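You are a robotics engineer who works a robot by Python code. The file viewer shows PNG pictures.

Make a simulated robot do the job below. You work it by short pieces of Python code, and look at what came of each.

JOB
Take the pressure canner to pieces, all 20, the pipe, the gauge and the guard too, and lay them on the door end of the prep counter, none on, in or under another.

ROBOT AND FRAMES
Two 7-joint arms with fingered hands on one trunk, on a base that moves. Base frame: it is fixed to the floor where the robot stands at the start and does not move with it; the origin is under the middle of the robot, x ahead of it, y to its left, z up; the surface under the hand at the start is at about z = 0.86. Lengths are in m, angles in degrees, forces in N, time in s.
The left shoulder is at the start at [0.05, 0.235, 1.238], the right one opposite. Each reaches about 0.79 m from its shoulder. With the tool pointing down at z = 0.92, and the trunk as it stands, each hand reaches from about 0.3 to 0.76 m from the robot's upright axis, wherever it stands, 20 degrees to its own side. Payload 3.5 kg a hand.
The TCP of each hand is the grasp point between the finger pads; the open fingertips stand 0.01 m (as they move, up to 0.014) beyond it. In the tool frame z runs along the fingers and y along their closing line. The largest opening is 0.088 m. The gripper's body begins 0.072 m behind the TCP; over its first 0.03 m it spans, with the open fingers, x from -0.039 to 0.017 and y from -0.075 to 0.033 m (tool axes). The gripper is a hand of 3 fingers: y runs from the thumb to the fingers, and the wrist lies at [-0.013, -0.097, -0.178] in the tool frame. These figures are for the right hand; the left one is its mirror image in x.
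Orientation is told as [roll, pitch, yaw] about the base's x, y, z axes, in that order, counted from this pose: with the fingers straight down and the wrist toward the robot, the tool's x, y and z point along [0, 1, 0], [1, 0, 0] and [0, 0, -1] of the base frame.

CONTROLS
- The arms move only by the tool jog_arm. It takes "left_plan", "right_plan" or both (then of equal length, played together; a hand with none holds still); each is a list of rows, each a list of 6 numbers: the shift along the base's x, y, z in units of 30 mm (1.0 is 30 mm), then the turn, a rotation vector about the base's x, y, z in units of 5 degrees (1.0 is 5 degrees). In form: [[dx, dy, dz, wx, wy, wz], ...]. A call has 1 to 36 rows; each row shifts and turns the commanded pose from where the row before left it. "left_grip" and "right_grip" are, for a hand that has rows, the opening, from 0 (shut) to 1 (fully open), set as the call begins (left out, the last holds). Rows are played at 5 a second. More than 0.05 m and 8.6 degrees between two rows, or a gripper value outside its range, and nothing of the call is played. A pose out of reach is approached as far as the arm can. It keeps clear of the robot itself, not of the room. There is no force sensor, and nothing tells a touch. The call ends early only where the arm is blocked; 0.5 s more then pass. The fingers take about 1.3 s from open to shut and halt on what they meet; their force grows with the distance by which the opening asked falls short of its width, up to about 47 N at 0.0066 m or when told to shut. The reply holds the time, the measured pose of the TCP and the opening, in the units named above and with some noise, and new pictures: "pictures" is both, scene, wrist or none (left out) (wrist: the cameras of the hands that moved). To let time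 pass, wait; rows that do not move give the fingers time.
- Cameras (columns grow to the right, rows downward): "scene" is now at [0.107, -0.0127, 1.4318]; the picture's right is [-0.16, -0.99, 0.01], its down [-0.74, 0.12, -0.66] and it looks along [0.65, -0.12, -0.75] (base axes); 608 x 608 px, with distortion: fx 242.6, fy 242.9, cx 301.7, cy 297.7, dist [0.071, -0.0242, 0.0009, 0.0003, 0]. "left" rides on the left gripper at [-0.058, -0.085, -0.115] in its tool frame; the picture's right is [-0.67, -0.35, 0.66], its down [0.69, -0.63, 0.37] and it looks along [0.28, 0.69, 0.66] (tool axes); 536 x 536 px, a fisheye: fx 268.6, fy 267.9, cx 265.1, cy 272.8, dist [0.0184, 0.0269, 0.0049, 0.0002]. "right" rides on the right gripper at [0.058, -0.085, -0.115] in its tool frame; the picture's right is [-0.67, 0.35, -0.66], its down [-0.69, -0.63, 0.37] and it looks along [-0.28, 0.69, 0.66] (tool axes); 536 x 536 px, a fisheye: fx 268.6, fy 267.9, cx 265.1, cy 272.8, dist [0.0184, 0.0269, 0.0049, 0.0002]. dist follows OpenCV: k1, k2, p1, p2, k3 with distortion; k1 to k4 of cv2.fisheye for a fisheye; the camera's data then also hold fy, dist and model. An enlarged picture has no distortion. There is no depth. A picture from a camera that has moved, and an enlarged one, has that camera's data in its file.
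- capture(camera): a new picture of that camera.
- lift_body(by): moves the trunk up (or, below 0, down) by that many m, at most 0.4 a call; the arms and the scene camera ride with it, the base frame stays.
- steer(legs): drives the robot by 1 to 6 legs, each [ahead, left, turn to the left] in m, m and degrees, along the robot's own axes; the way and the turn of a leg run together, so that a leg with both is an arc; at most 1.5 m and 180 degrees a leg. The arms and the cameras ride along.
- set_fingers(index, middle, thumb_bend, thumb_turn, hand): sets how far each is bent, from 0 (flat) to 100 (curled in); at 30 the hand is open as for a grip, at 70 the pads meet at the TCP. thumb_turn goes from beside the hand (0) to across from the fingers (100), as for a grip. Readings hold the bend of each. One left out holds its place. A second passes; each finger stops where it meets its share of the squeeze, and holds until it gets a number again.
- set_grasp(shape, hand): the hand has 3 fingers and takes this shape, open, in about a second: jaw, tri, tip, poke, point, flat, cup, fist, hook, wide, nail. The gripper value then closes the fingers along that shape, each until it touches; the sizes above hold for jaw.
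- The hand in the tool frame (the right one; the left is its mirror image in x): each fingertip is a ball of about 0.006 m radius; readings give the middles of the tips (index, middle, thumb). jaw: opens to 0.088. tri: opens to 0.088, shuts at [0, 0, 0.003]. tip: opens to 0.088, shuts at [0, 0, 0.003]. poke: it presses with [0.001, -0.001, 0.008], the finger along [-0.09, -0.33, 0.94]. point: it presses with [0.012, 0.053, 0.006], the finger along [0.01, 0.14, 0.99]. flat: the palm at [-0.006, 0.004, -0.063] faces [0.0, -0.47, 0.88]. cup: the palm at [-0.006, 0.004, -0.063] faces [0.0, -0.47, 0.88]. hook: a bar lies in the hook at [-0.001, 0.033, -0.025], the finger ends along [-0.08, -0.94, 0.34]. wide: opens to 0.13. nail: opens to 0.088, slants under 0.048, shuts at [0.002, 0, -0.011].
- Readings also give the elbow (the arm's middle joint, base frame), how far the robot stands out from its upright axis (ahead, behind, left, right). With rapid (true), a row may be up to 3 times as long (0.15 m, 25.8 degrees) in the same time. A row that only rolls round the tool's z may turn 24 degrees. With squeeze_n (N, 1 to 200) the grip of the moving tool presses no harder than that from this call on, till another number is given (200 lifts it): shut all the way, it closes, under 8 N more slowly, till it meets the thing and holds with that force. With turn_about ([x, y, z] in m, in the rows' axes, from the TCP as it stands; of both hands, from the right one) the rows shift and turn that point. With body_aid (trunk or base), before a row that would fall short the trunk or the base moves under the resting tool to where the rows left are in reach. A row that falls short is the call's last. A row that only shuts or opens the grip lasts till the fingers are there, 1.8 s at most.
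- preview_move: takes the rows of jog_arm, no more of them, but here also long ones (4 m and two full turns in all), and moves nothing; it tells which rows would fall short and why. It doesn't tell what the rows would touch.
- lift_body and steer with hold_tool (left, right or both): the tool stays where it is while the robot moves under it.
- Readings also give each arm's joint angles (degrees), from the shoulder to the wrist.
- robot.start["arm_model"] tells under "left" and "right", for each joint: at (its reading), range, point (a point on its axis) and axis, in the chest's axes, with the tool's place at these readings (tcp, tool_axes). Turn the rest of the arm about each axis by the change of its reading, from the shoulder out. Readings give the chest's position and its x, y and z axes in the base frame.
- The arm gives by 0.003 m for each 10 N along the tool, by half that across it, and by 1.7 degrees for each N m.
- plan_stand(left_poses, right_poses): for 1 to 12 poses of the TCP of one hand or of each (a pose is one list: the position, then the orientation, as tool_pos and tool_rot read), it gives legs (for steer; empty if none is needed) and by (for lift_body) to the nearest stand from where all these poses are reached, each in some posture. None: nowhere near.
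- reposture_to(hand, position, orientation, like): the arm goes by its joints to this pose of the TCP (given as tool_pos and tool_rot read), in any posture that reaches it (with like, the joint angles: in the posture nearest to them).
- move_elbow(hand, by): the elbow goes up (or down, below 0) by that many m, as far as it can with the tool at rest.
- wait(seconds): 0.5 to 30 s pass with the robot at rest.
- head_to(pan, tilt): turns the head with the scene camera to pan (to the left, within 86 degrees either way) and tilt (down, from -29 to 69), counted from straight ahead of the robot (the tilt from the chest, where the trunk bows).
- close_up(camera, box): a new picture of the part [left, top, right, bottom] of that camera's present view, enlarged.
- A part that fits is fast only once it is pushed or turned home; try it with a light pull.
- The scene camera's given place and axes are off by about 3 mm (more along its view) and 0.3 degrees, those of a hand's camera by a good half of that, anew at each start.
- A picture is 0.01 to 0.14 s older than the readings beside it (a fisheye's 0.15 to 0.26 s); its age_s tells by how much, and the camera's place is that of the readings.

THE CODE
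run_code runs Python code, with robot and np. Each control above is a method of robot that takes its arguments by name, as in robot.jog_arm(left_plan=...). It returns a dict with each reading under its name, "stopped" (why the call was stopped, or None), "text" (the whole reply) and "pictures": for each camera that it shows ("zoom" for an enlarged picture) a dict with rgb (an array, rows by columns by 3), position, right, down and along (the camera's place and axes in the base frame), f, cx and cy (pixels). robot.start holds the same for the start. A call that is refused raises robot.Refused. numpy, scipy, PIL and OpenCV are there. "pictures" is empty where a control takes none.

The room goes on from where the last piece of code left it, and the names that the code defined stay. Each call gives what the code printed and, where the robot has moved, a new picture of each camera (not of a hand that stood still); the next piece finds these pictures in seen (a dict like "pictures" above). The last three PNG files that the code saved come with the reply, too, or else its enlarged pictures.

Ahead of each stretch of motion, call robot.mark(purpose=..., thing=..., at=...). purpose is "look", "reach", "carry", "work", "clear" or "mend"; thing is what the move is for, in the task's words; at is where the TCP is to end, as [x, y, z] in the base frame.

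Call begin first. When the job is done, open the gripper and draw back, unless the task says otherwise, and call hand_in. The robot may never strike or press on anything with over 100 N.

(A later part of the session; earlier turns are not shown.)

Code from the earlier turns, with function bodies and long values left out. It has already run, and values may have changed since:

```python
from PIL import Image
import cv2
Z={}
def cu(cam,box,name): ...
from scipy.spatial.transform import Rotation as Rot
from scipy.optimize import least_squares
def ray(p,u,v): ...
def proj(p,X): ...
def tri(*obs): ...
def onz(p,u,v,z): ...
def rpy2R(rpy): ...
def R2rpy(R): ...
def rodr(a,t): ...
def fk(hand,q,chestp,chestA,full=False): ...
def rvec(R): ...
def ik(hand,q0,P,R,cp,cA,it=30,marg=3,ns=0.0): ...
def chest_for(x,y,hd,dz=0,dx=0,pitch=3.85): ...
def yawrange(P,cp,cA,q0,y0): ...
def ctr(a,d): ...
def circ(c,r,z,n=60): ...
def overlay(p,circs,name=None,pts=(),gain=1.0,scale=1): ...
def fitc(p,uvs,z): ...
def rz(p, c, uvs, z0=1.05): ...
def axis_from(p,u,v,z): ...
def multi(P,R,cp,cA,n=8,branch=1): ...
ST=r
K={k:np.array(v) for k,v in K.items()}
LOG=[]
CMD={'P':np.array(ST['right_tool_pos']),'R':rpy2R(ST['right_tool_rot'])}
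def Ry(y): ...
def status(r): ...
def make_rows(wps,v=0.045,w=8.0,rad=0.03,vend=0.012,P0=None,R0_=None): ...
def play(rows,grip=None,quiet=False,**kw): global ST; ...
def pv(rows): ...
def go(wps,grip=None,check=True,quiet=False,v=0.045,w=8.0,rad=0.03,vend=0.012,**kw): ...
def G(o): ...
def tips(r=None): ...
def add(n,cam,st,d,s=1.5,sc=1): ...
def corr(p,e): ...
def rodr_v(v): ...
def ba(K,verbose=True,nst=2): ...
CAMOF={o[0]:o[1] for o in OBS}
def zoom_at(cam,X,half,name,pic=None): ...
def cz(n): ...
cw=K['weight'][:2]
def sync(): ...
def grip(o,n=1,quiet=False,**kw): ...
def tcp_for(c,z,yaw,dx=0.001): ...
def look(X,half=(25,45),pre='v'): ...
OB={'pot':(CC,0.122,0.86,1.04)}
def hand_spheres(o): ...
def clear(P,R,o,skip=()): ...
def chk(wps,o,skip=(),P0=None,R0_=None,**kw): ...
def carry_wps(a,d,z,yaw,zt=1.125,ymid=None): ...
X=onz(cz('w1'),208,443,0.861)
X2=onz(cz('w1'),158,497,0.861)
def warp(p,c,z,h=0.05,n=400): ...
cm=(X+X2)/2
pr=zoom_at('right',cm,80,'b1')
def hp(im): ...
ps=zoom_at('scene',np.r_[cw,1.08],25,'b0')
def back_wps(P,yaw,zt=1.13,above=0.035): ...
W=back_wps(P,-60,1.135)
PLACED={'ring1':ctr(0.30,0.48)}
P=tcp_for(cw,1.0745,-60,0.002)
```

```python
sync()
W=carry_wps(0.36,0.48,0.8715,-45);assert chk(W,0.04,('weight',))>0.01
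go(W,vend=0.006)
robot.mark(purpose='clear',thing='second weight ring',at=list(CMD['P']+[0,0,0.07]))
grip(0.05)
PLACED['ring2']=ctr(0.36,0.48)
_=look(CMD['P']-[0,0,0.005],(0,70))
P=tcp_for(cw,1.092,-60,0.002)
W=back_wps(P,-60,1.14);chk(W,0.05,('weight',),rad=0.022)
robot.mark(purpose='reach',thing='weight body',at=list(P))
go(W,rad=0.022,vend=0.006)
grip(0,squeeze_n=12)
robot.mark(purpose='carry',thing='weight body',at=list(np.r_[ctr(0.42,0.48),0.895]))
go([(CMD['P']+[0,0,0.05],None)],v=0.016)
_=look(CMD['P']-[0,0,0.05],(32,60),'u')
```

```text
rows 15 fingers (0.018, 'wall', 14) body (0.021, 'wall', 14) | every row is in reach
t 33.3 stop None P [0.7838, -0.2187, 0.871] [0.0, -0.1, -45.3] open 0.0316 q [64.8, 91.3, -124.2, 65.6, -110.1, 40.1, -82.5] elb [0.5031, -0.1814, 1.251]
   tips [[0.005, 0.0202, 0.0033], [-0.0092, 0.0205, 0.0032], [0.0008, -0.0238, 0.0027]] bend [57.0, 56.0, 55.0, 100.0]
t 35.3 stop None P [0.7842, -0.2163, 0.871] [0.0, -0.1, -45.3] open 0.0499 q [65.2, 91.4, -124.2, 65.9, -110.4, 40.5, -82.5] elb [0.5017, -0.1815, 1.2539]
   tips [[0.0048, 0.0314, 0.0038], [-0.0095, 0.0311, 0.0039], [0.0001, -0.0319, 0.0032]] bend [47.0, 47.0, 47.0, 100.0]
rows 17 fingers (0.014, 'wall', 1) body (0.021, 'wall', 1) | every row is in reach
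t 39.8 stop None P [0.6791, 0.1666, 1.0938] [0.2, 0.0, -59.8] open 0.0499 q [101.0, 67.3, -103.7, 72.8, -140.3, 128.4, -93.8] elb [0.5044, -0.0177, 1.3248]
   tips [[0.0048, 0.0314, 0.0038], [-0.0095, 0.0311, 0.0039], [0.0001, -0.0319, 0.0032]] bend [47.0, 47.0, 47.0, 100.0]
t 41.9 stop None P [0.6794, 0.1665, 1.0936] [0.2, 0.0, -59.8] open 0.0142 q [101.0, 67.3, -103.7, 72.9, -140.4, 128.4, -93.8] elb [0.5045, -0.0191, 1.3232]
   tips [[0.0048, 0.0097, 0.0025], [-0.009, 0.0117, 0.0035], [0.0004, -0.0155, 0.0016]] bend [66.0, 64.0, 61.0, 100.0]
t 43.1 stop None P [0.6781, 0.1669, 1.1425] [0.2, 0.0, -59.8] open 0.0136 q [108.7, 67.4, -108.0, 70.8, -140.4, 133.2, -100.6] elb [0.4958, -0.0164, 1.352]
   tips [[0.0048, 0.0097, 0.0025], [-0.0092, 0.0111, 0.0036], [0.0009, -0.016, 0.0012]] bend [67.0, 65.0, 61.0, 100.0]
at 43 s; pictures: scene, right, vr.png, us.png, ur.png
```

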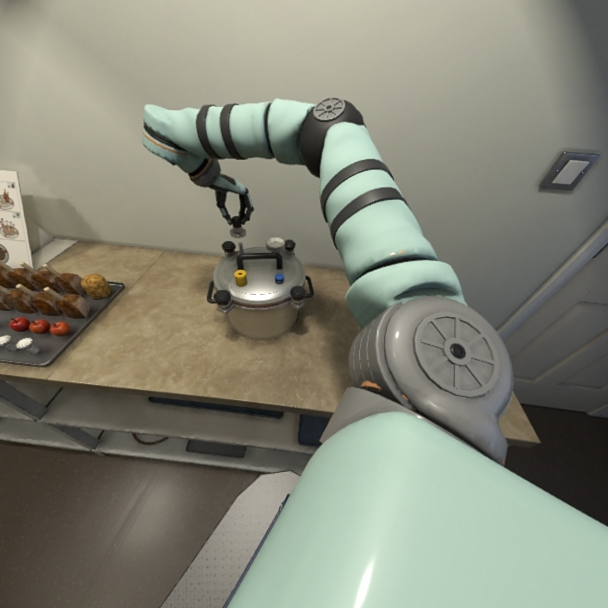

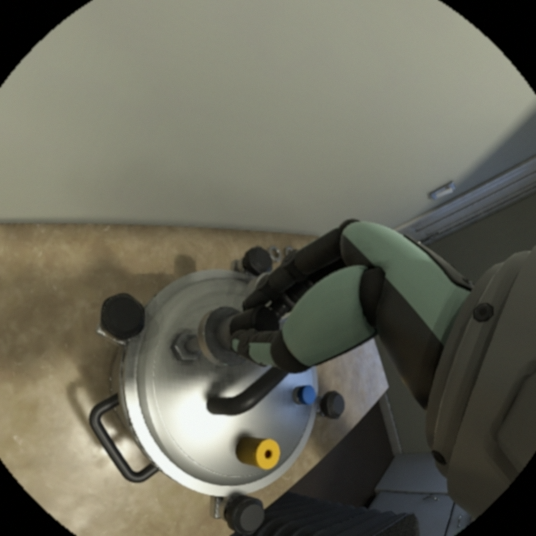

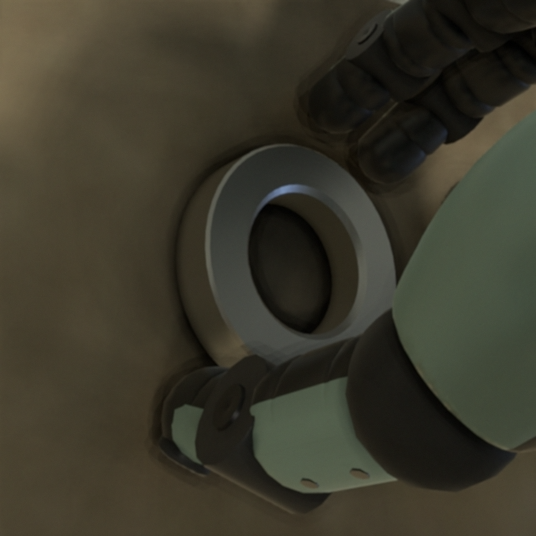

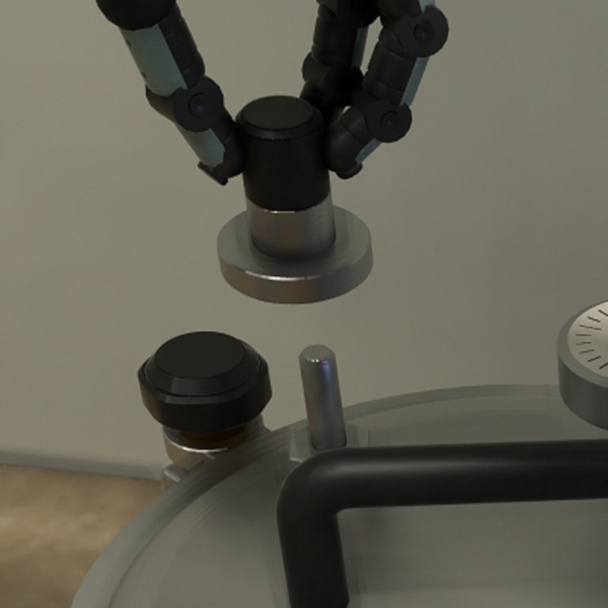

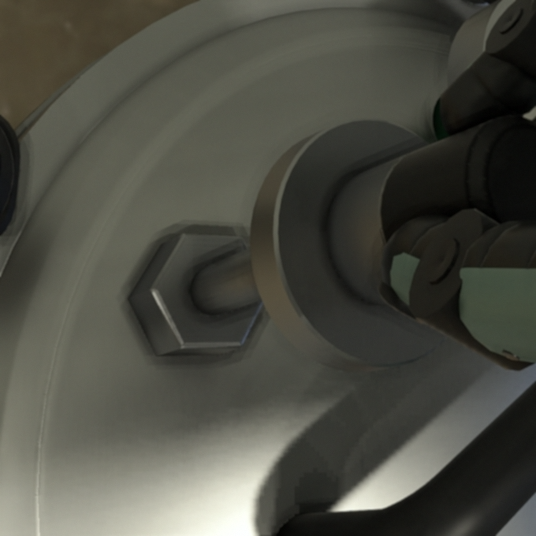

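```python
us=cz('us');ur=cz('ur');Z['pipe_s']=Z['us'];Z['pipe_r']=Z['ur'];CAMOF['pipe_s']='scene';CAMOF['pipe_r']='right'
print('stub top',[ (z,onz(us,317,353,z)) for z in (1.075,1.08)])
print('hex top centre',tri((us,329,440),(ur,212,289)))
hexuv=[(181,234),(152,290),(183,346),(240,346),(264,303),(240,236)]
for z in (1.046,1.05,1.054):
    H=np.array([onz(ur,u,v,z)[:2] for u,v in hexuv]);c=(H[0]+H[3]+H[2]+H[5])/4;print(z,c,np.linalg.norm(H-c,axis=1),np.degrees(np.arctan2(*(H-c).T[::-1])))
print([ (z,onz(ur,129,298,z)) for z in (1.036,1.038,1.04,1.042)],onz(ur,152,290,1.05))
del OB['weight'];OB['pipe']=(cw,0.005,1.03,1.08)
sync()
W=carry_wps(0.42,0.48,0.8965,-40,zt=1.145);assert chk(W,0.025)>0.01
go(W,vend=0.006)
robot.mark(purpose='clear',thing='weight body',at=list(CMD['P']+[0,0,0.07]))
grip(0.04)
PLACED['weight']=ctr(0.42,0.48)
_=look(CMD['P']-[0,0,0.015],(25,70))
_=zoom_at('scene',np.r_[cw,1.055],25,'b0')
```

```text
stub top [(1.075, array([0.6829, 0.1677, 1.075 ])), (1.08, array([0.6749, 0.1661, 1.08  ]))]
hex top centre (array([0.6762, 0.1654, 1.0515]), array([1.2606, 1.2606]))
1.046 [0.6765 0.1614] [0.0133 0.0129 0.0127 0.0133 0.0125 0.0132] [   7.5188   66.7579  127.5777 -174.7383 -127.0917  -53.806 ]
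1.05 [0.6767 0.1634] [0.0131 0.0126 0.0125 0.013  0.0122 0.0129] [   7.5188   66.7579  127.5777 -174.7383 -127.0917  -53.806 ]
1.054 [0.6768 0.1655] [0.0128 0.0124 0.0123 0.0128 0.012  0.0127] [   7.5188   66.7579  127.5777 -174.7383 -127.0917  -53.806 ]
[(1.036, array([0.6819, 0.1737, 1.036 ])), (1.038, array([0.6819, 0.1746, 1.038 ])), (1.04, array([0.682 , 0.1755, 1.04  ])), (1.042, array([0.682 , 0.1763, 1.042 ]))] [0.6816 0.175  1.05  ]
rows 14 fingers (0.023, 'wall', 13) body (0.019, 'wall', 11) | every row is in reach
t 46.5 stop None P [0.7929, -0.1592, 0.8964] [-0.1, 0.0, -40.5] open 0.0122 q [72.3, 91.5, -122.2, 69.5, -116.5, 47.9, -86.5] elb [0.5034, -0.1716, 1.2646]
   tips [[0.0045, 0.009, 0.0027], [-0.0091, 0.0119, 0.0045], [0.0002, -0.0161, 0.0021]] bend [68.0, 65.0, 62.0, 100.0]
t 48.5 stop None P [0.7931, -0.1566, 0.8975] [-0.2, 0.0, -40.5] open 0.0387 q [72.3, 91.3, -122.1, 69.3, -116.4, 48.1, -86.6] elb [0.503, -0.1715, 1.2675]
   tips [[0.0052, 0.0263, 0.0038], [-0.0099, 0.026, 0.0026], [-0.0005, -0.0259, 0.0022]] bend [52.0, 52.0, 55.0, 100.0]
at 49 s; pictures: scene, right, vs.png, vr.png, b0.png
```

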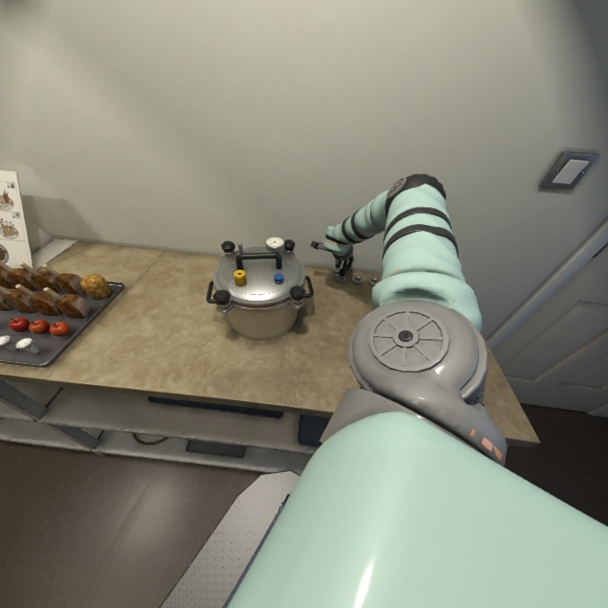

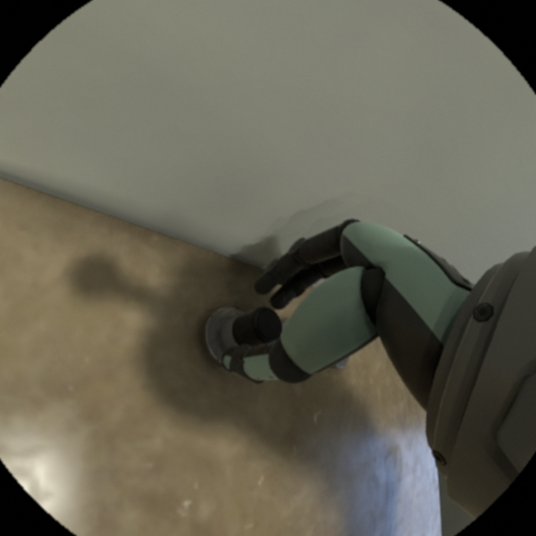

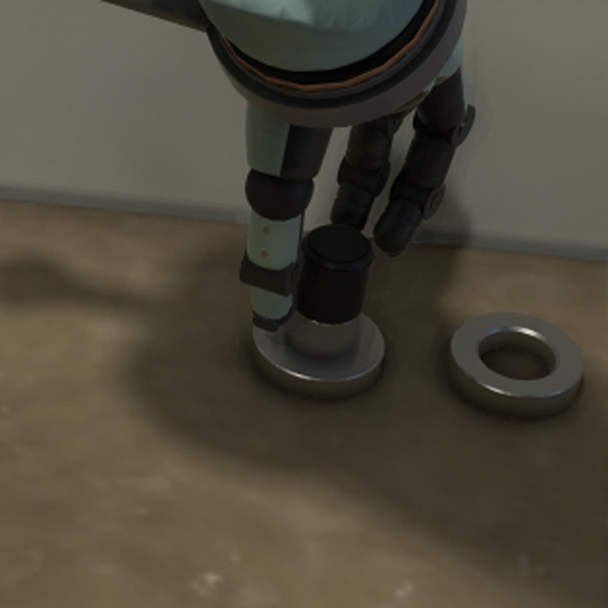

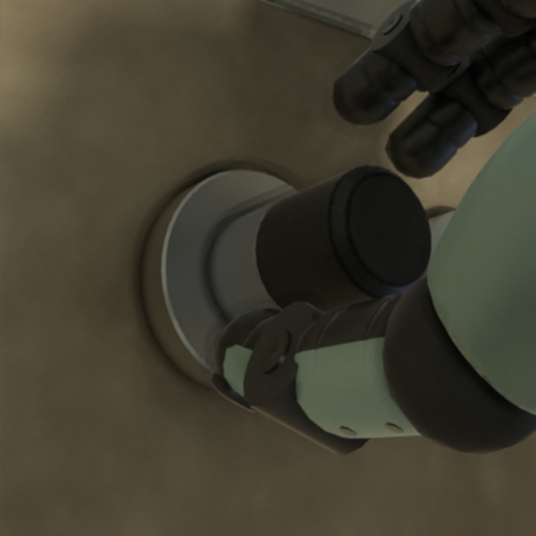

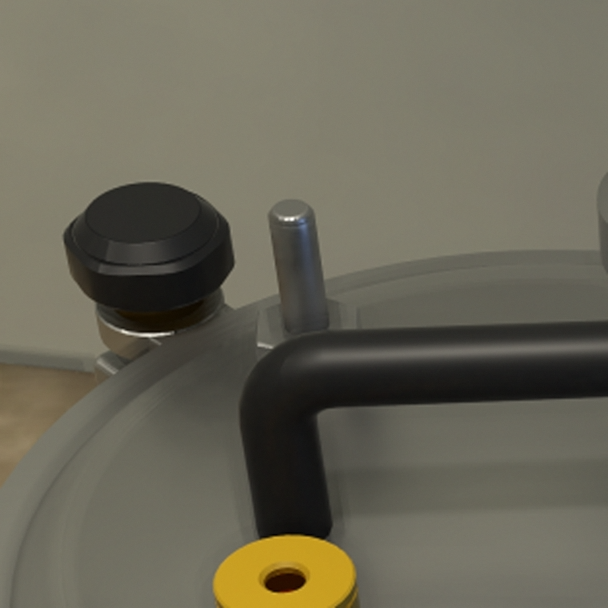

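```python
import re
def pv_range(P,y0=-40):
    out=[]
    pre,_,_=make_rows([(CMD['P']+[0,0,0.1],None),(np.r_[P[:2],1.14],y0),(P,y0)],v=0.12,w=20)
    for s in(-1,1):
        n=min(36-len(pre),25)
        t=pv(pre+[[0,0,0,0,0,2*s]]*n)
        m=re.search(r'fall short: row (\d+)',t)
        out.append((y0+s*10*(int(m.group(1))-len(pre)-1),t[t.find('('):][:90]) if m else (y0+s*10*n,'ok'))
    return out
for k,P in {'pipe':np.r_[cw,1.05],'gauge':np.r_[K['gauge'][:2],1.075],'guard':np.r_[K['yellow'][:2],1.06],**{k:np.r_[K[k][:2],1.044] for k in('kFL','kFR','kNL','kNR')}}.items():
    print(k,pv_range(P,-60))
```

```text
pipe [(-120, '(row 19: the arm is stretched; short by 0.002 m and 12.0 degrees; another posture of the a'), (50, '(row 24: joint 7 at its end (1 is at the shoulder); short by 0.001 m and 3.0 degrees; no c')]
gauge [(-300, '(row 35: joint 7 at its end (1 is at the shoulder); short by 0.0 m and 4.0 degrees; anothe'), (50, '(row 22: joint 7 at its end (1 is at the shoulder); short by 0.0 m and 13.0 degrees; anoth')]
guard [(-300, 'ok'), (70, '(row 26: joint 7 at its end (1 is at the shoulder); short by 0.0 m and 9.0 degrees; anothe')]
kFL [(-70, '(row 14: the arm is stretched; short by 0.003 m and 5.0 degrees; another posture of the ar'), (50, '(row 24: joint 7 at its end (1 is at the shoulder); short by 0.0 m and 9.0 degrees; no cle')]
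kFR [(-120, '(row 17: the arm is stretched; short by 0.003 m and 5.0 degrees; another posture of the ar'), (40, '(row 21: joint 7 at its end (1 is at the shoulder); short by 0.001 m and 10.0 degrees; no ')]
kNL [(-290, 'ok'), (80, '(row 28: joint 7 at its end (1 is at the shoulder); short by 0.0 m and 7.0 degrees; anothe')]
kNR [(-300, 'ok'), (180, 'ok')]
at 49 s; pictures: scene
```

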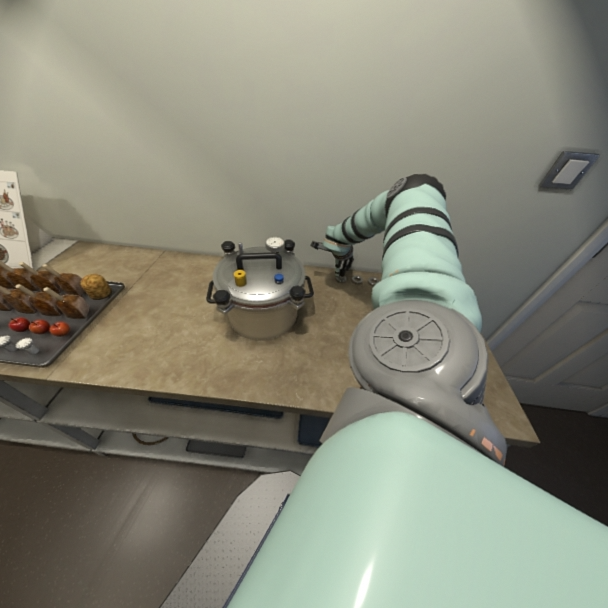

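```python
cp_=np.array([0.6767,0.1652])
P=tcp_for(cp_,1.051,-83,0.001)
W=back_wps(P,-83,1.135);chk(W,0.036,rad=0.022)
for y in range(-83,50,20): print(y,clear(P,Ry(y),0.036,('pot',)))
robot.mark(purpose='reach',thing='pipe',at=list(P))
W[-1]=(P+[0,0,0.006],-83)
go(W,grip=G(0.036),rad=0.022,vend=0.006)
ps,pr=look(P,(25,45))
overlay(ps,[(cp_,0.0126,1.0515),(cp_,0.0045,1.079)],'vs',tips(),gain=1.4);overlay(pr,[(cp_,0.0126,1.0515),(cp_,0.0126,1.04),(cp_,0.0045,1.079)],'vr',tips(),gain=1.4)
```

```text
rows 16 fingers (0.001, 'pot', 15) body (0.018, 'pipe', 15) | every row is in reach
-83 [(np.float64(0.009380728915792585), 'pipe'), (np.float64(0.01811053652969862), 'pipe')]
-63 [(np.float64(0.00917167532920959), 'pipe'), (np.float64(0.01794277648383354), 'pipe')]
-43 [(np.float64(0.009065725745032501), 'pipe'), (np.float64(0.01785815334398704), 'pipe')]
-23 [(np.float64(0.009077244103634457), 'pipe'), (np.float64(0.010529489642151134), 'lidhandle0')]
-3 [(np.float64(0.008240003290692665), 'lidhandle0'), (np.float64(0.005445814714526501), 'lidhandle0')]
17 [(np.float64(0.007890678383376034), 'kFL'), (np.float64(0.005714289796473333), 'lidhandle1')]
37 [(np.float64(0.005572743858400918), 'kFL'), (np.float64(0.009117372341966346), 'lidhandle2')]
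t 52.6 stop None P [0.6773, 0.1656, 1.056] [0.2, -0.1, -83.3] open 0.0369 q [96.5, 59.3, -106.0, 57.4, -134.5, 135.4, -84.2] elb [0.5016, 0.0172, 1.2968]
   tips [[0.005, 0.0245, 0.0029], [-0.009, 0.0238, 0.0031], [0.0002, -0.0251, 0.0017]] bend [54.0, 54.0, 53.0, 100.0]
at 53 s; pictures: scene, right, vs.png, vr.png
```

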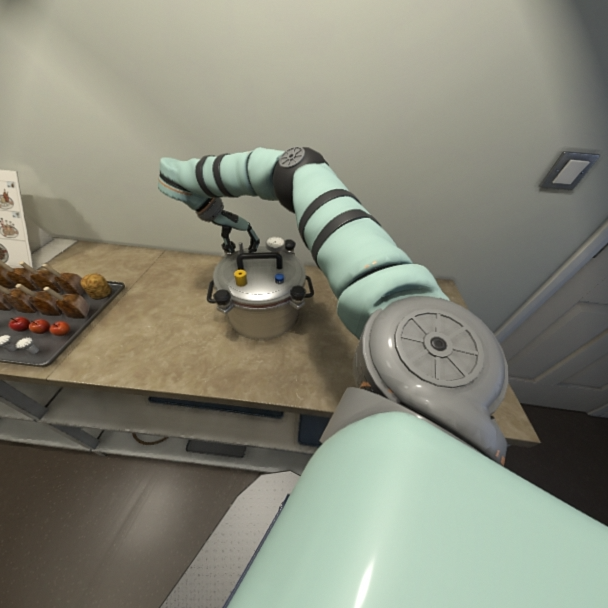

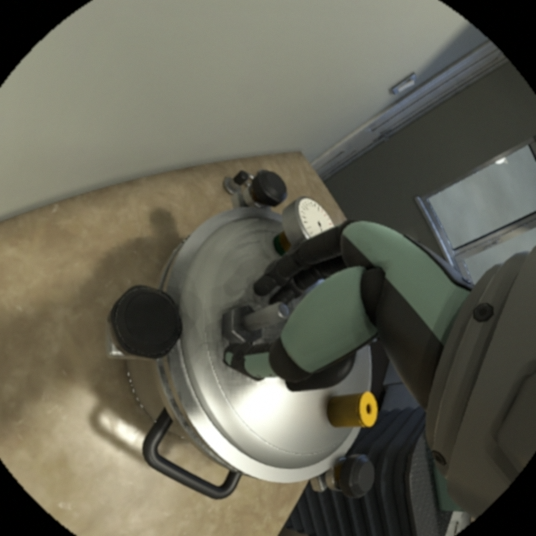

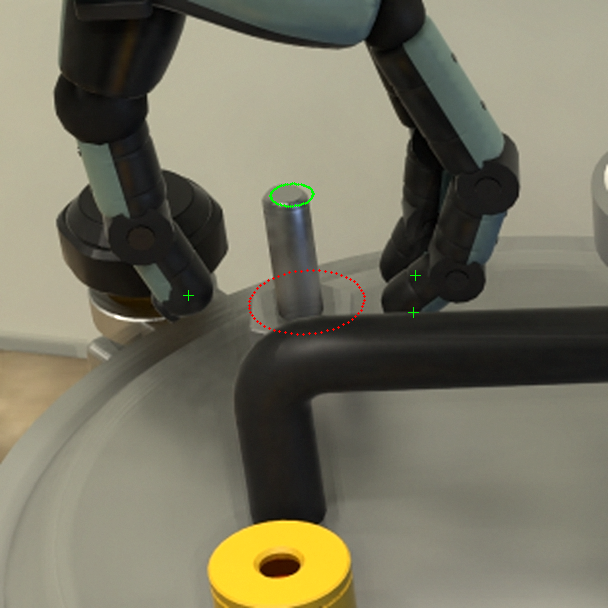

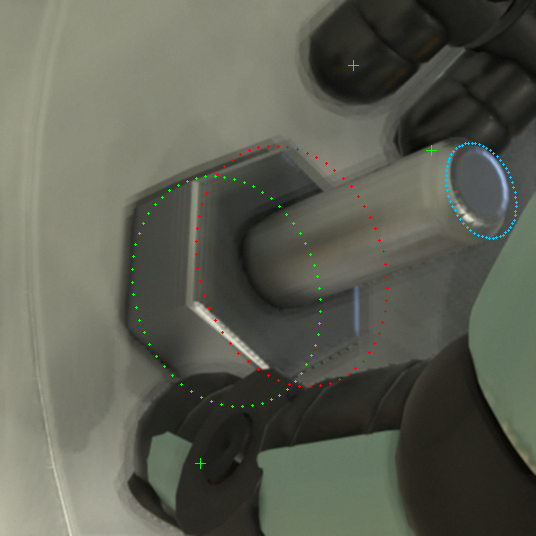

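```python
cp_=np.array([0.6768,0.1658])
sync()
P=tcp_for(cp_,1.0497,-83,0.0005)
go([(P,-83)],quiet=True)
robot.mark(purpose='work',thing='pipe',at=list(P))
grip(0,squeeze_n=25)
def roll_rows(deg,step=12,dz=0):
    n=int(np.ceil(abs(deg)/step))+1
    w=np.ones(n);w[0]=w[-1]=0.5;w=w/w.sum()
    return [[0,0,dz*x/0.03,0,0,deg*x/5] for x in w]
play(roll_rows(120,8.4,0.0008))
ps,pr=look(P,(25,45))
```

```text
t 54.7 stop None P [0.6791, 0.1648, 1.051] [-0.3, -0.1, -82.8] open 0.0191 q [95.6, 58.9, -105.7, 56.6, -134.1, 134.6, -84.5] elb [0.5036, 0.0218, 1.2953]
   tips [[0.0046, 0.0129, 0.0031], [-0.0096, 0.0122, 0.0023], [0.0009, -0.0168, 0.0017]] bend [64.0, 64.0, 59.0, 100.0]
t 58.3 stop None P [0.6772, 0.1664, 1.0538] [0.0, -0.6, 37.0] open 0.013 q [88.3, 93.8, -95.2, 100.4, -121.4, 53.1, -141.5] elb [0.4981, -0.1579, 1.3109]
   tips [[0.0047, 0.0106, 0.0017], [-0.0096, 0.0111, 0.0024], [0.0054, -0.0108, 0.0015]] bend [68.0, 67.0, 62.0, 99.0]
at 58 s; pictures: scene, right, vs.png, vr.png
```

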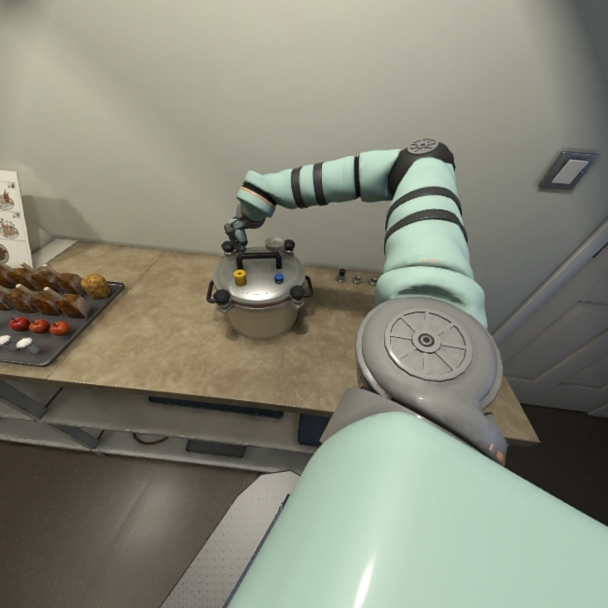

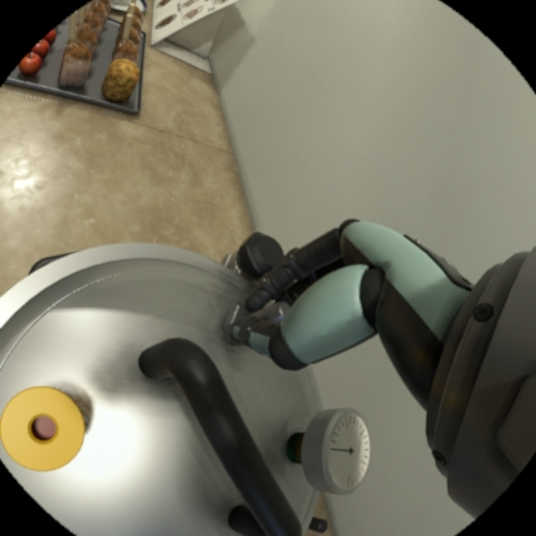

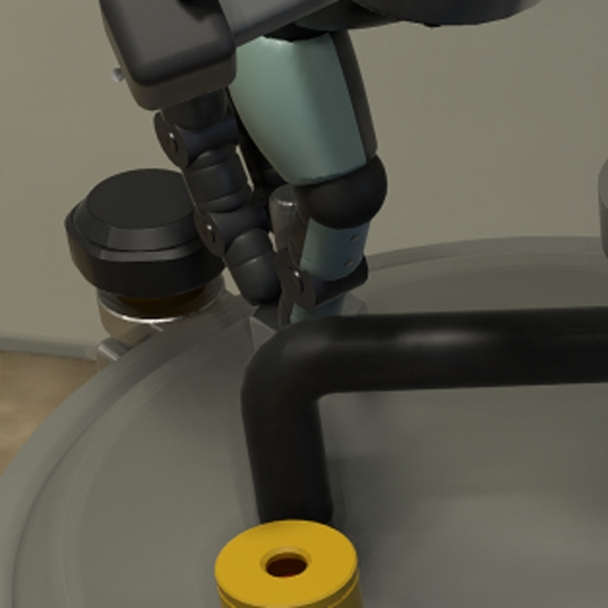

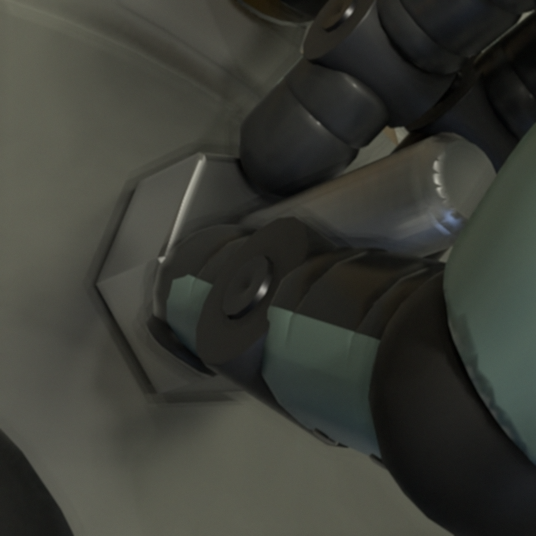

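```python
def keep(n,new): Z[new]=Z[n];CAMOF[new]=CAMOF[n]
keep('vr','hx1')
def hexfit(obs,x0):
    # obs: (pic, corner index, top?, u, v); x0: cx,cy,ztop,zbot,ang,r
    def f(x):
        res=[]
        for p,i,top,u,v in obs:
            a=np.radians(x[4]+60*i);res+=list(proj(p,[x[0]+x[5]*np.cos(a),x[1]+x[5]*np.sin(a),x[2] if top else x[3]])[0]-[u,v])
        return np.r_[np.array(res)/3,(x[5]-0.0126)/0.0002,(x[:2]-x0[:2])/0.002]
    s=least_squares(f,x0,x_scale=[.001,.001,.001,.001,5,.001]);return s.x,np.abs(s.fun).max()
p=cz('hx1')
print([np.degrees(np.arctan2(*(onz(p,u,v,z)[:2]-cp_)[::-1])) for u,v,z in [(204,154,1.051),(162,258,1.051),(96,286,1.039),(152,400,1.039)]])
print(hexfit([(p,0,1,204,154),(p,1,1,162,258),(p,0,0,135,183),(p,1,0,96,286),(p,2,0,152,400)],np.r_[cp_,1.051,1.039,110,0.0126]))
ps=zoom_at('scene',[0.62,0.113,1.04],50,'t2');overlay(ps,[],'t2',list(K.values()))
pr=zoom_at('right',K['yellow'],55,'t3');overlay(pr,[],'t3',list(K.values()))
pr=zoom_at('right',K['gauge'],60,'t4');overlay(pr,[],'t4',list(K.values()))
```

```text
[np.float64(118.91468620841859), np.float64(167.13047382938026), np.float64(166.67603320395236), np.float64(-145.82754543564565)]
(array([  0.6747,   0.1661,   1.0492,   1.037 , 104.4377,   0.0128]), np.float64(1.0815464707252527))
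at 58 s; pictures: t2.png, t3.png, t4.png
```

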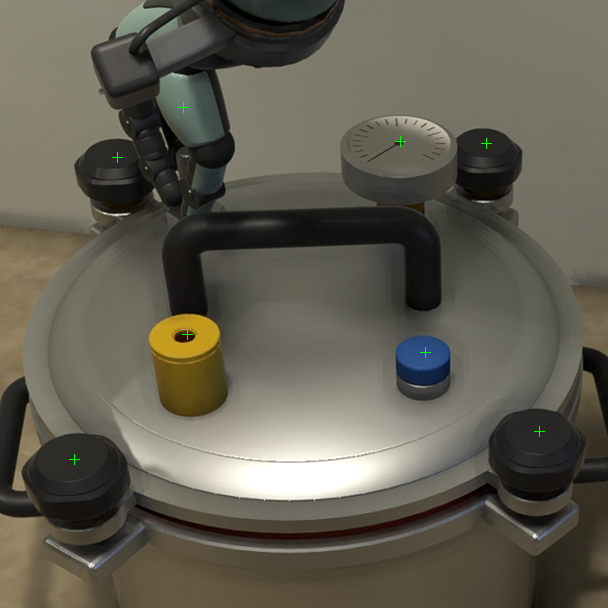

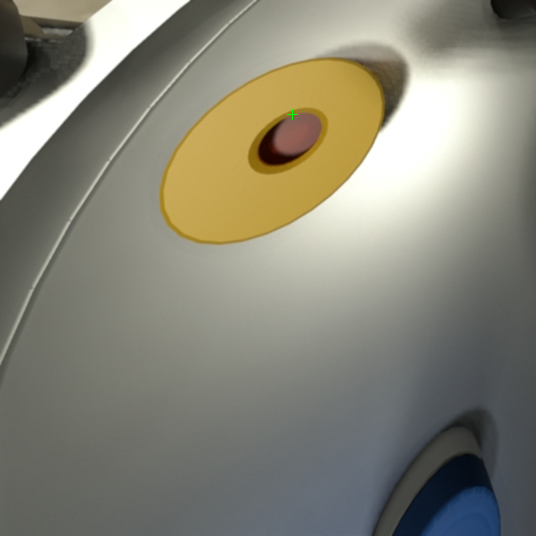

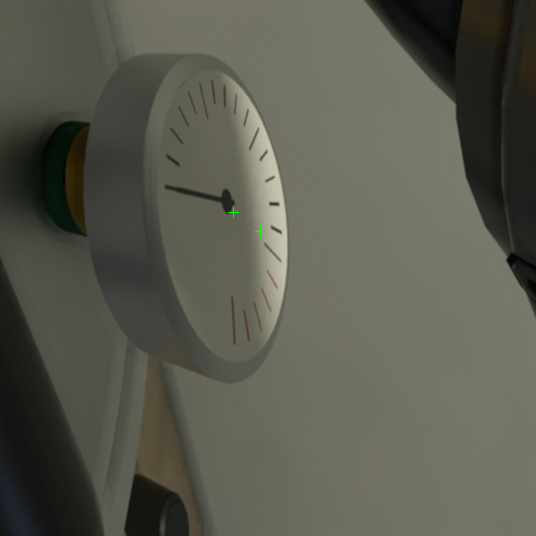

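```python
add('t3','right',1,{'yellow':(286,141)},3);add('t4','right',1,{'gauge':(226,201)},2)
add('t2','scene',1,{'blue':(423,353),'yellow':(184,334),'gauge':(398,143),'kNL':(73,459),'kNR':(538,431),'kFR':(486,143),'kFL':(116,156)},1.5)
ba(K)
print(hexfit([(cz('hx1'),0,1,204,154),(cz('hx1'),1,1,162,258),(cz('hx1'),0,0,135,183),(cz('hx1'),1,0,96,286),(cz('hx1'),2,0,152,400)],np.r_[K['weight'][:2],1.051,1.039,110,0.0126]))
p=cz('pipe_r')
print(hexfit([(p,0,1,181,234),(p,1,1,152,290),(p,2,1,183,346),(p,3,1,240,346),(p,1,0,129,298),(p,2,0,156,354)],np.r_[K['weight'][:2],1.051,1.039,7,0.0126]))
print(tips())
```

```text
blue [0.572  0.0624 1.0528] [0.7 0.5 0.9]
gauge [0.6893 0.0748 1.0777] [0.7 0.5 0.8]
kFL [0.7192 0.2081 1.0492] [0.7 0.4 0.9]
kFR [0.7303 0.0349 1.053 ] [6.  0.7 3.8]
kNL [0.5118 0.1906 1.0504] [0.6 0.4 0.8]
kNR [0.5284 0.0179 1.0497] [0.7 0.5 0.9]
weight [0.6773 0.1656 1.1006] [0.4 0.4 0.7]
yellow [0.5625 0.1534 1.069 ] [0.5 0.4 0.8]
scene [-1.1 -1.4  2.7] [-0.14 -0.14  0.28]
right [-1.7 -0.8 -0. ] [-0.03  0.03 -0.11]
left [ 1.7 -1.  -2.5] [ 0.03 -0.03 -0.03]
odo [-0.      0.0012 -0.0013] cost 137.27151007507692 n 112
  big l1 weight [ 0.4 -2.4]
  big a2 kFL [ 2.1 -1.8]
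  big a2 gauge [-3.1 -0.5]
  big t3 yellow [-0.6 -4.6]
  big t4 gauge [0.9 2.6]
(array([  0.6749,   0.1667,   1.0492,   1.037 , 104.3708,   0.0128]), np.float64(1.1603257491619168))
(array([0.6772, 0.1654, 1.054 , 1.043 , 6.1732, 0.0126]), np.float64(0.6363031659778358))
[[0.6829 0.1765 1.0522]
 [0.6919 0.1654 1.0515]
 [0.6653 0.1642 1.0522]]
at 58 s; pictures: none, as the robot has not moved
```

```python
cp_=np.array([0.6768,0.166])
robot.mark(purpose='work',thing='pipe',at=list(np.r_[cp_,1.047]))
grip(0.038,quiet=True)
play(roll_rows(-142.6,20))
def fix(P,yaw=None,tol=0.0006,quiet=False):
    d=P-np.array(ST['right_tool_pos']);w=np.zeros(3)
    if yaw is not None: w=np.degrees(Rot.from_matrix(Ry(yaw)@rpy2R(ST['right_tool_rot']).T).as_rotvec())
    if np.abs(d).max()>tol: play([list(d/0.03)+list(w/5)],quiet=quiet)
fix(tcp_for(cp_,1.0468,-105.6,0.001),-105.6)
ps,pr=look(np.r_[cp_,1.05],(20,45))
```

```text
t 63.0 stop None P [0.6774, 0.1653, 1.0517] [-0.3, -0.1, -105.4] open 0.0383 q [93.9, 50.5, -111.6, 35.8, -128.5, 145.7, -84.5] elb [0.4898, 0.0583, 1.2736]
   tips [[0.0057, 0.0247, 0.003], [-0.0097, 0.0253, 0.0038], [-0.0004, -0.0265, 0.0028]] bend [53.0, 52.0, 52.0, 100.0]
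t 63.9 stop None P [0.6775, 0.1659, 1.0476] [0.2, 0.0, -105.5] open 0.0383 q [93.4, 50.7, -110.6, 36.7, -128.5, 144.7, -82.7] elb [0.4923, 0.0578, 1.2723]
   tips [[0.0057, 0.0247, 0.003], [-0.0097, 0.0253, 0.0038], [-0.0004, -0.0265, 0.0028]] bend [53.0, 52.0, 52.0, 100.0]
at 64 s; pictures: scene, right, vs.png, vr.png
```

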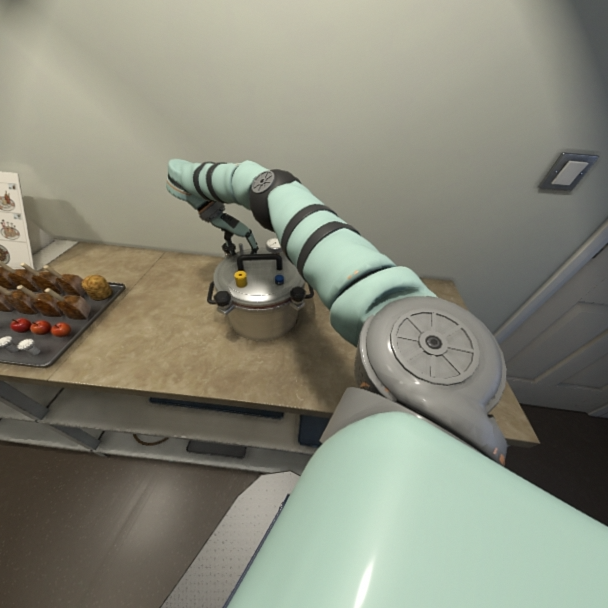

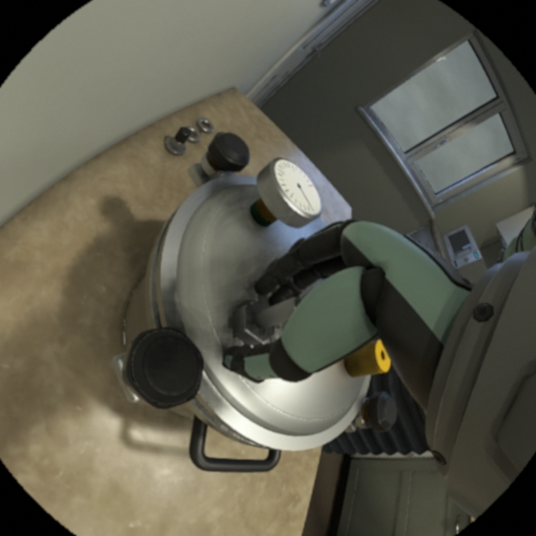

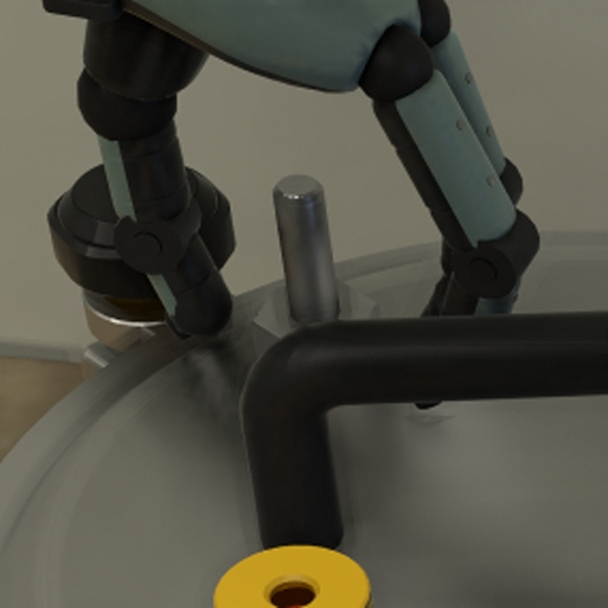

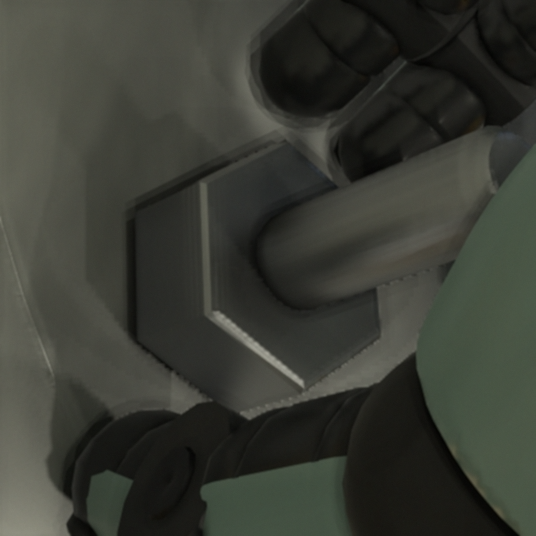

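```python
keep('vr','hx2');p=cz('hx2');p1=cz('hx1')
o2=[(p,-1,1,283,142),(p,0,1,203,182),(p,1,1,210,312),(p,2,1,303,388),(p,3,1,380,338),(p,0,0,133,211),(p,1,0,137,343)]
print(hexfit(o2,np.r_[cp_,1.05,1.038,-15,0.0126]))
o1=[(p1,2,1,204,154),(p1,3,1,162,258),(p1,2,0,135,183),(p1,3,0,96,286),(p1,4,0,152,400)]
print(hexfit(o1+o2,np.r_[cp_,1.05,1.038,-15,0.0126]))
grip(0,squeeze_n=30)
ps,pr=look(np.r_[cp_,1.05],(20,45))
```

```text
(array([  0.6771,   0.1661,   1.0512,   1.0397, -12.5281,   0.0126]), np.float64(1.3016375717782296))
(array([  0.6754,   0.1657,   1.0495,   1.0371, -15.9713,   0.013 ]), np.float64(4.0208485359705906))
t 65.2 stop None P [0.6777, 0.1657, 1.0476] [0.1, 0.0, -105.5] open 0.0184 q [93.4, 50.6, -110.7, 36.6, -128.5, 144.7, -82.7] elb [0.4923, 0.0578, 1.2723]
   tips [[0.005, 0.0138, 0.0039], [-0.0089, 0.0137, 0.0031], [-0.0002, -0.0171, 0.0017]] bend [63.0, 63.0, 61.0, 100.0]
at 65 s; pictures: scene, right, vs.png, vr.png
```

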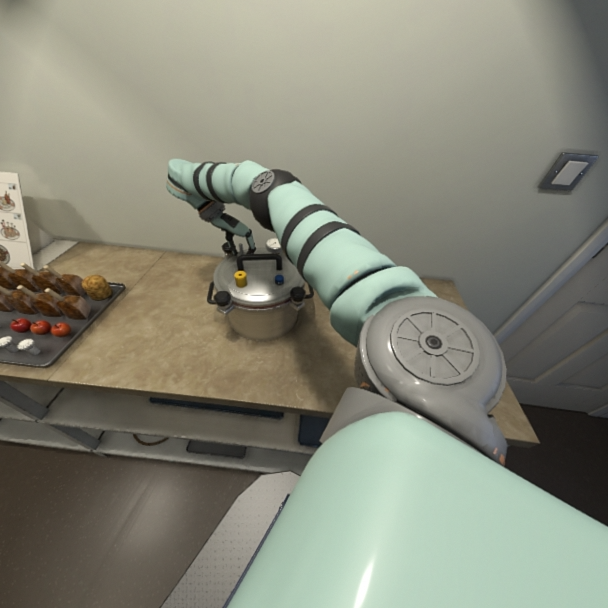

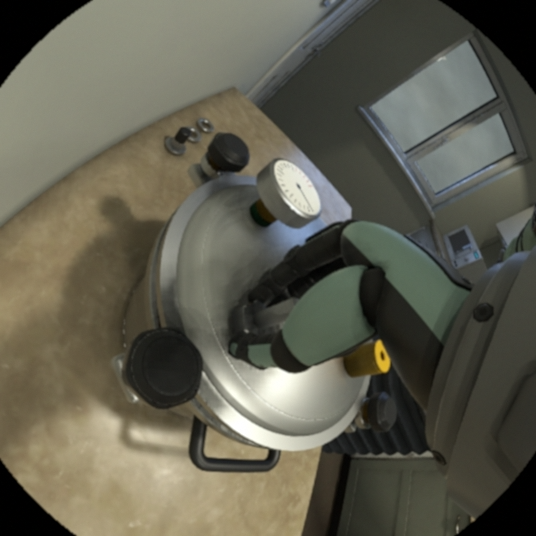

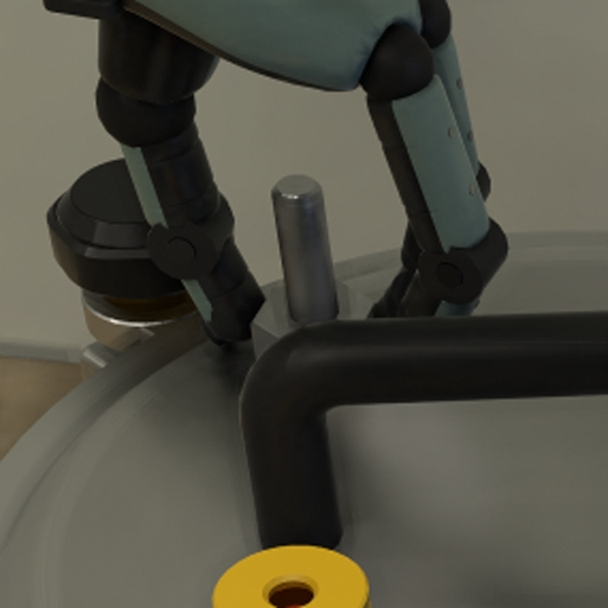

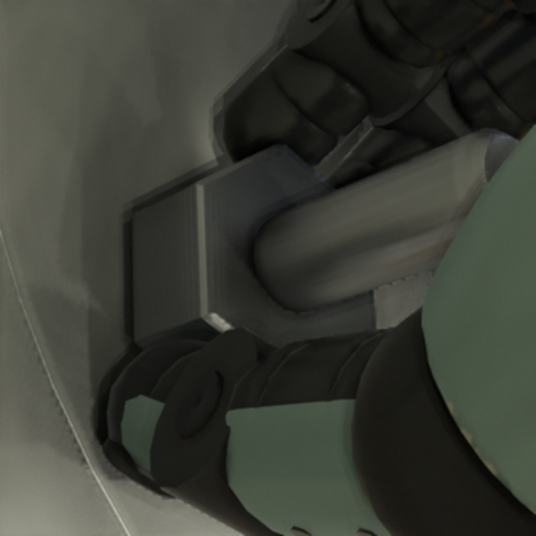

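```python
keep('vs','ps0')
def zaxis(p,u,v,c):
    o,d=ray(p,u,v);t=((c[:2]-o[:2])@d[:2])/(d[:2]@d[:2]);X=o+d*t;return X[2].round(4),np.round((X[:2]-c[:2])*1000,1)
print('stub top',zaxis(cz('ps0'),297,186,cp_))
play(roll_rows(150,8.4))
ps,pr=look(np.r_[cp_,1.05],(20,45))
```

```text
stub top (np.float64(1.079), array([-0. ,  0.1]))
t 69.5 stop None P [0.674, 0.1701, 1.0486] [0.2, 0.0, 44.8] open 0.0136 q [87.4, 94.1, -96.1, 99.0, -113.2, 46.7, -151.4] elb [0.4993, -0.1595, 1.309]
   tips [[0.0014, 0.0099, 0.0021], [-0.0117, 0.0142, 0.0035], [-0.0033, -0.0136, 0.0019]] bend [69.0, 63.0, 61.0, 100.0]
at 70 s; pictures: scene, right, vs.png, vr.png
```

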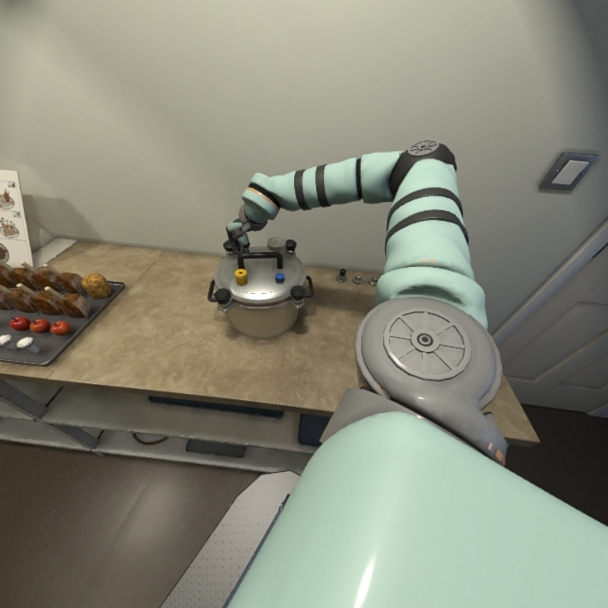

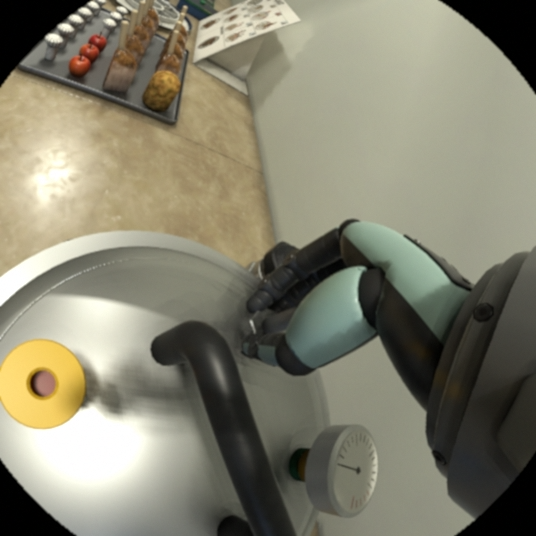

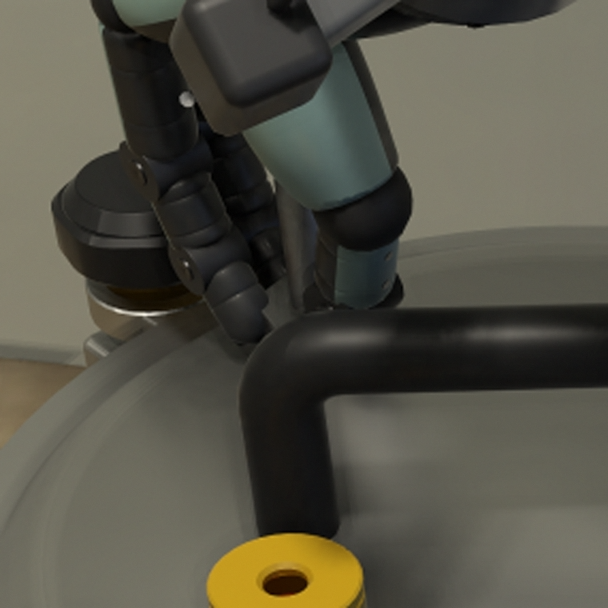

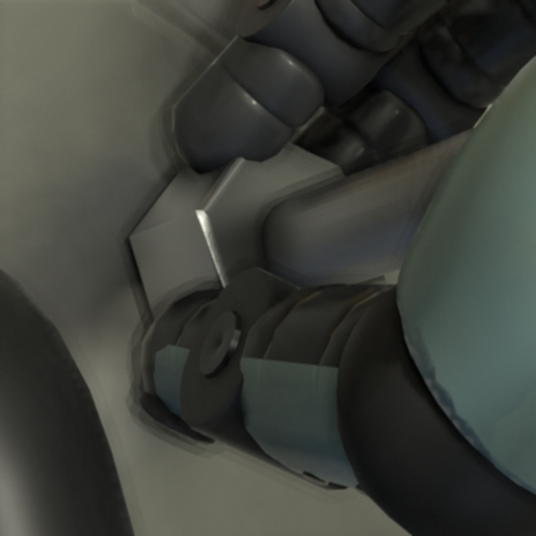

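```python
keep('vr','hx3');p=cz('hx3')
print(hexfit([(p,0,1,290,143),(p,1,1,240,160),(p,2,1,200,212),(p,2,0,131,238)][1:]+[(p,3,1,226,290)],np.r_[cp_,1.05,1.038,60,0.0126]))
print([np.degrees(np.arctan2(*(onz(p,u,v,z)[:2]-cp_)[::-1])).round() for u,v,z in [(340,168,1.051),(290,143,1.051),(240,160,1.051),(200,212,1.051),(131,238,1.039)]])
ps=zoom_at('scene',[0.62,0.113,1.04],50,'t5');overlay(ps,[],'t5',list(K.values()))
overlay(p,[(cp_,0.0126,1.0505),(cp_,0.0126,1.0385),(cp_,0.0045,1.0505)],'o1',tips(),gain=1.4,scale=2)
for r in LOG[-8:]: print(r['time_s'],r['chest position'],r['robot x, y, heading'],r['chest axes'][0],r['right_tool_pos'])
P_,R_=fk('right',ST['right_joint angles'],np.array(ST['chest position']),ST['chest axes']);print(P_,R2rpy(R_))
for r in LOG[-8:]:
    P_,R_=fk('right',r['right_joint angles'],np.array(r['chest position']),r['chest axes']);print(P_,R2rpy(R_),(np.array(r['right_tool_pos'])-P_)*1000)
```

```text
(array([ 0.6887,  0.17  ,  1.0364,  1.024 , 32.2394,  0.0113]), np.float64(6.706637383729515))
[np.float64(42.0), np.float64(73.0), np.float64(109.0), np.float64(150.0), np.float64(147.0)]
53.2 [-0.0006, 0.0279, 1.2233] [0.0026, 0.0308, 51.8] [0.6151, 0.7854, -0.0696] [0.6779, 0.1663, 1.0493]
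54.7 [-0.0006, 0.0277, 1.2233] [0.0026, 0.0307, 51.8] [0.6151, 0.7854, -0.0694] [0.6791, 0.1648, 1.051]
58.3 [-0.0026, 0.0276, 1.221] [0.0026, 0.0308, 51.8] [0.6151, 0.7855, -0.0678] [0.6772, 0.1664, 1.0538]
60.3 [-0.0008, 0.0283, 1.2226] [0.0026, 0.0308, 51.8] [0.6151, 0.7855, -0.0687] [0.6763, 0.166, 1.0508]
63.0 [-0.0007, 0.0275, 1.2259] [0.0026, 0.0308, 51.8] [0.6151, 0.7855, -0.0672] [0.6774, 0.1653, 1.0517]
63.9 [-0.0008, 0.0273, 1.2259] [0.0026, 0.0308, 51.8] [0.6152, 0.7855, -0.0671] [0.6775, 0.1659, 1.0476]
65.2 [-0.0007, 0.0271, 1.2259] [0.0026, 0.0308, 51.8] [0.6152, 0.7855, -0.067] [0.6777, 0.1657, 1.0476]
69.5 [-0.0026, 0.0288, 1.2229] [0.0025, 0.0307, 51.8] [0.6152, 0.7853, -0.0695] [0.674, 0.1701, 1.0486]
[0.6721 0.1671 1.0493] [ 0.3417 -0.1377 44.8148]
[0.6769 0.1635 1.053 ] [ -0.2681  -0.0113 -82.7268] [ 0.9933  2.7616 -3.666 ]
[0.6775 0.1625 1.0532] [ -0.268   -0.0558 -82.9336] [ 1.5819  2.2701 -2.1545]
[0.6753 0.1654 1.0562] [ 0.034  -0.6706 37.1075] [ 1.9405  1.0192 -2.3622]
[0.6757 0.1643 1.0541] [-0.3107 -0.1491 36.9007] [ 0.5712  1.6522 -3.346 ]
[0.6779 0.1624 1.0541] [  -0.2481    0.0218 -105.3971] [-0.4774  2.8649 -2.3999]
[0.6771 0.1631 1.0497] [   0.1333    0.1272 -105.3808] [ 0.3701  2.8064 -2.1459]
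[0.6773 0.163  1.0496] [   0.2107    0.0744 -105.3817] [ 0.4122  2.6635 -1.9746]
[0.6721 0.1671 1.0493] [ 0.3417 -0.1377 44.8148] [ 1.9473  3.008  -0.6719]
at 70 s; pictures: t5.png, o1.png
```

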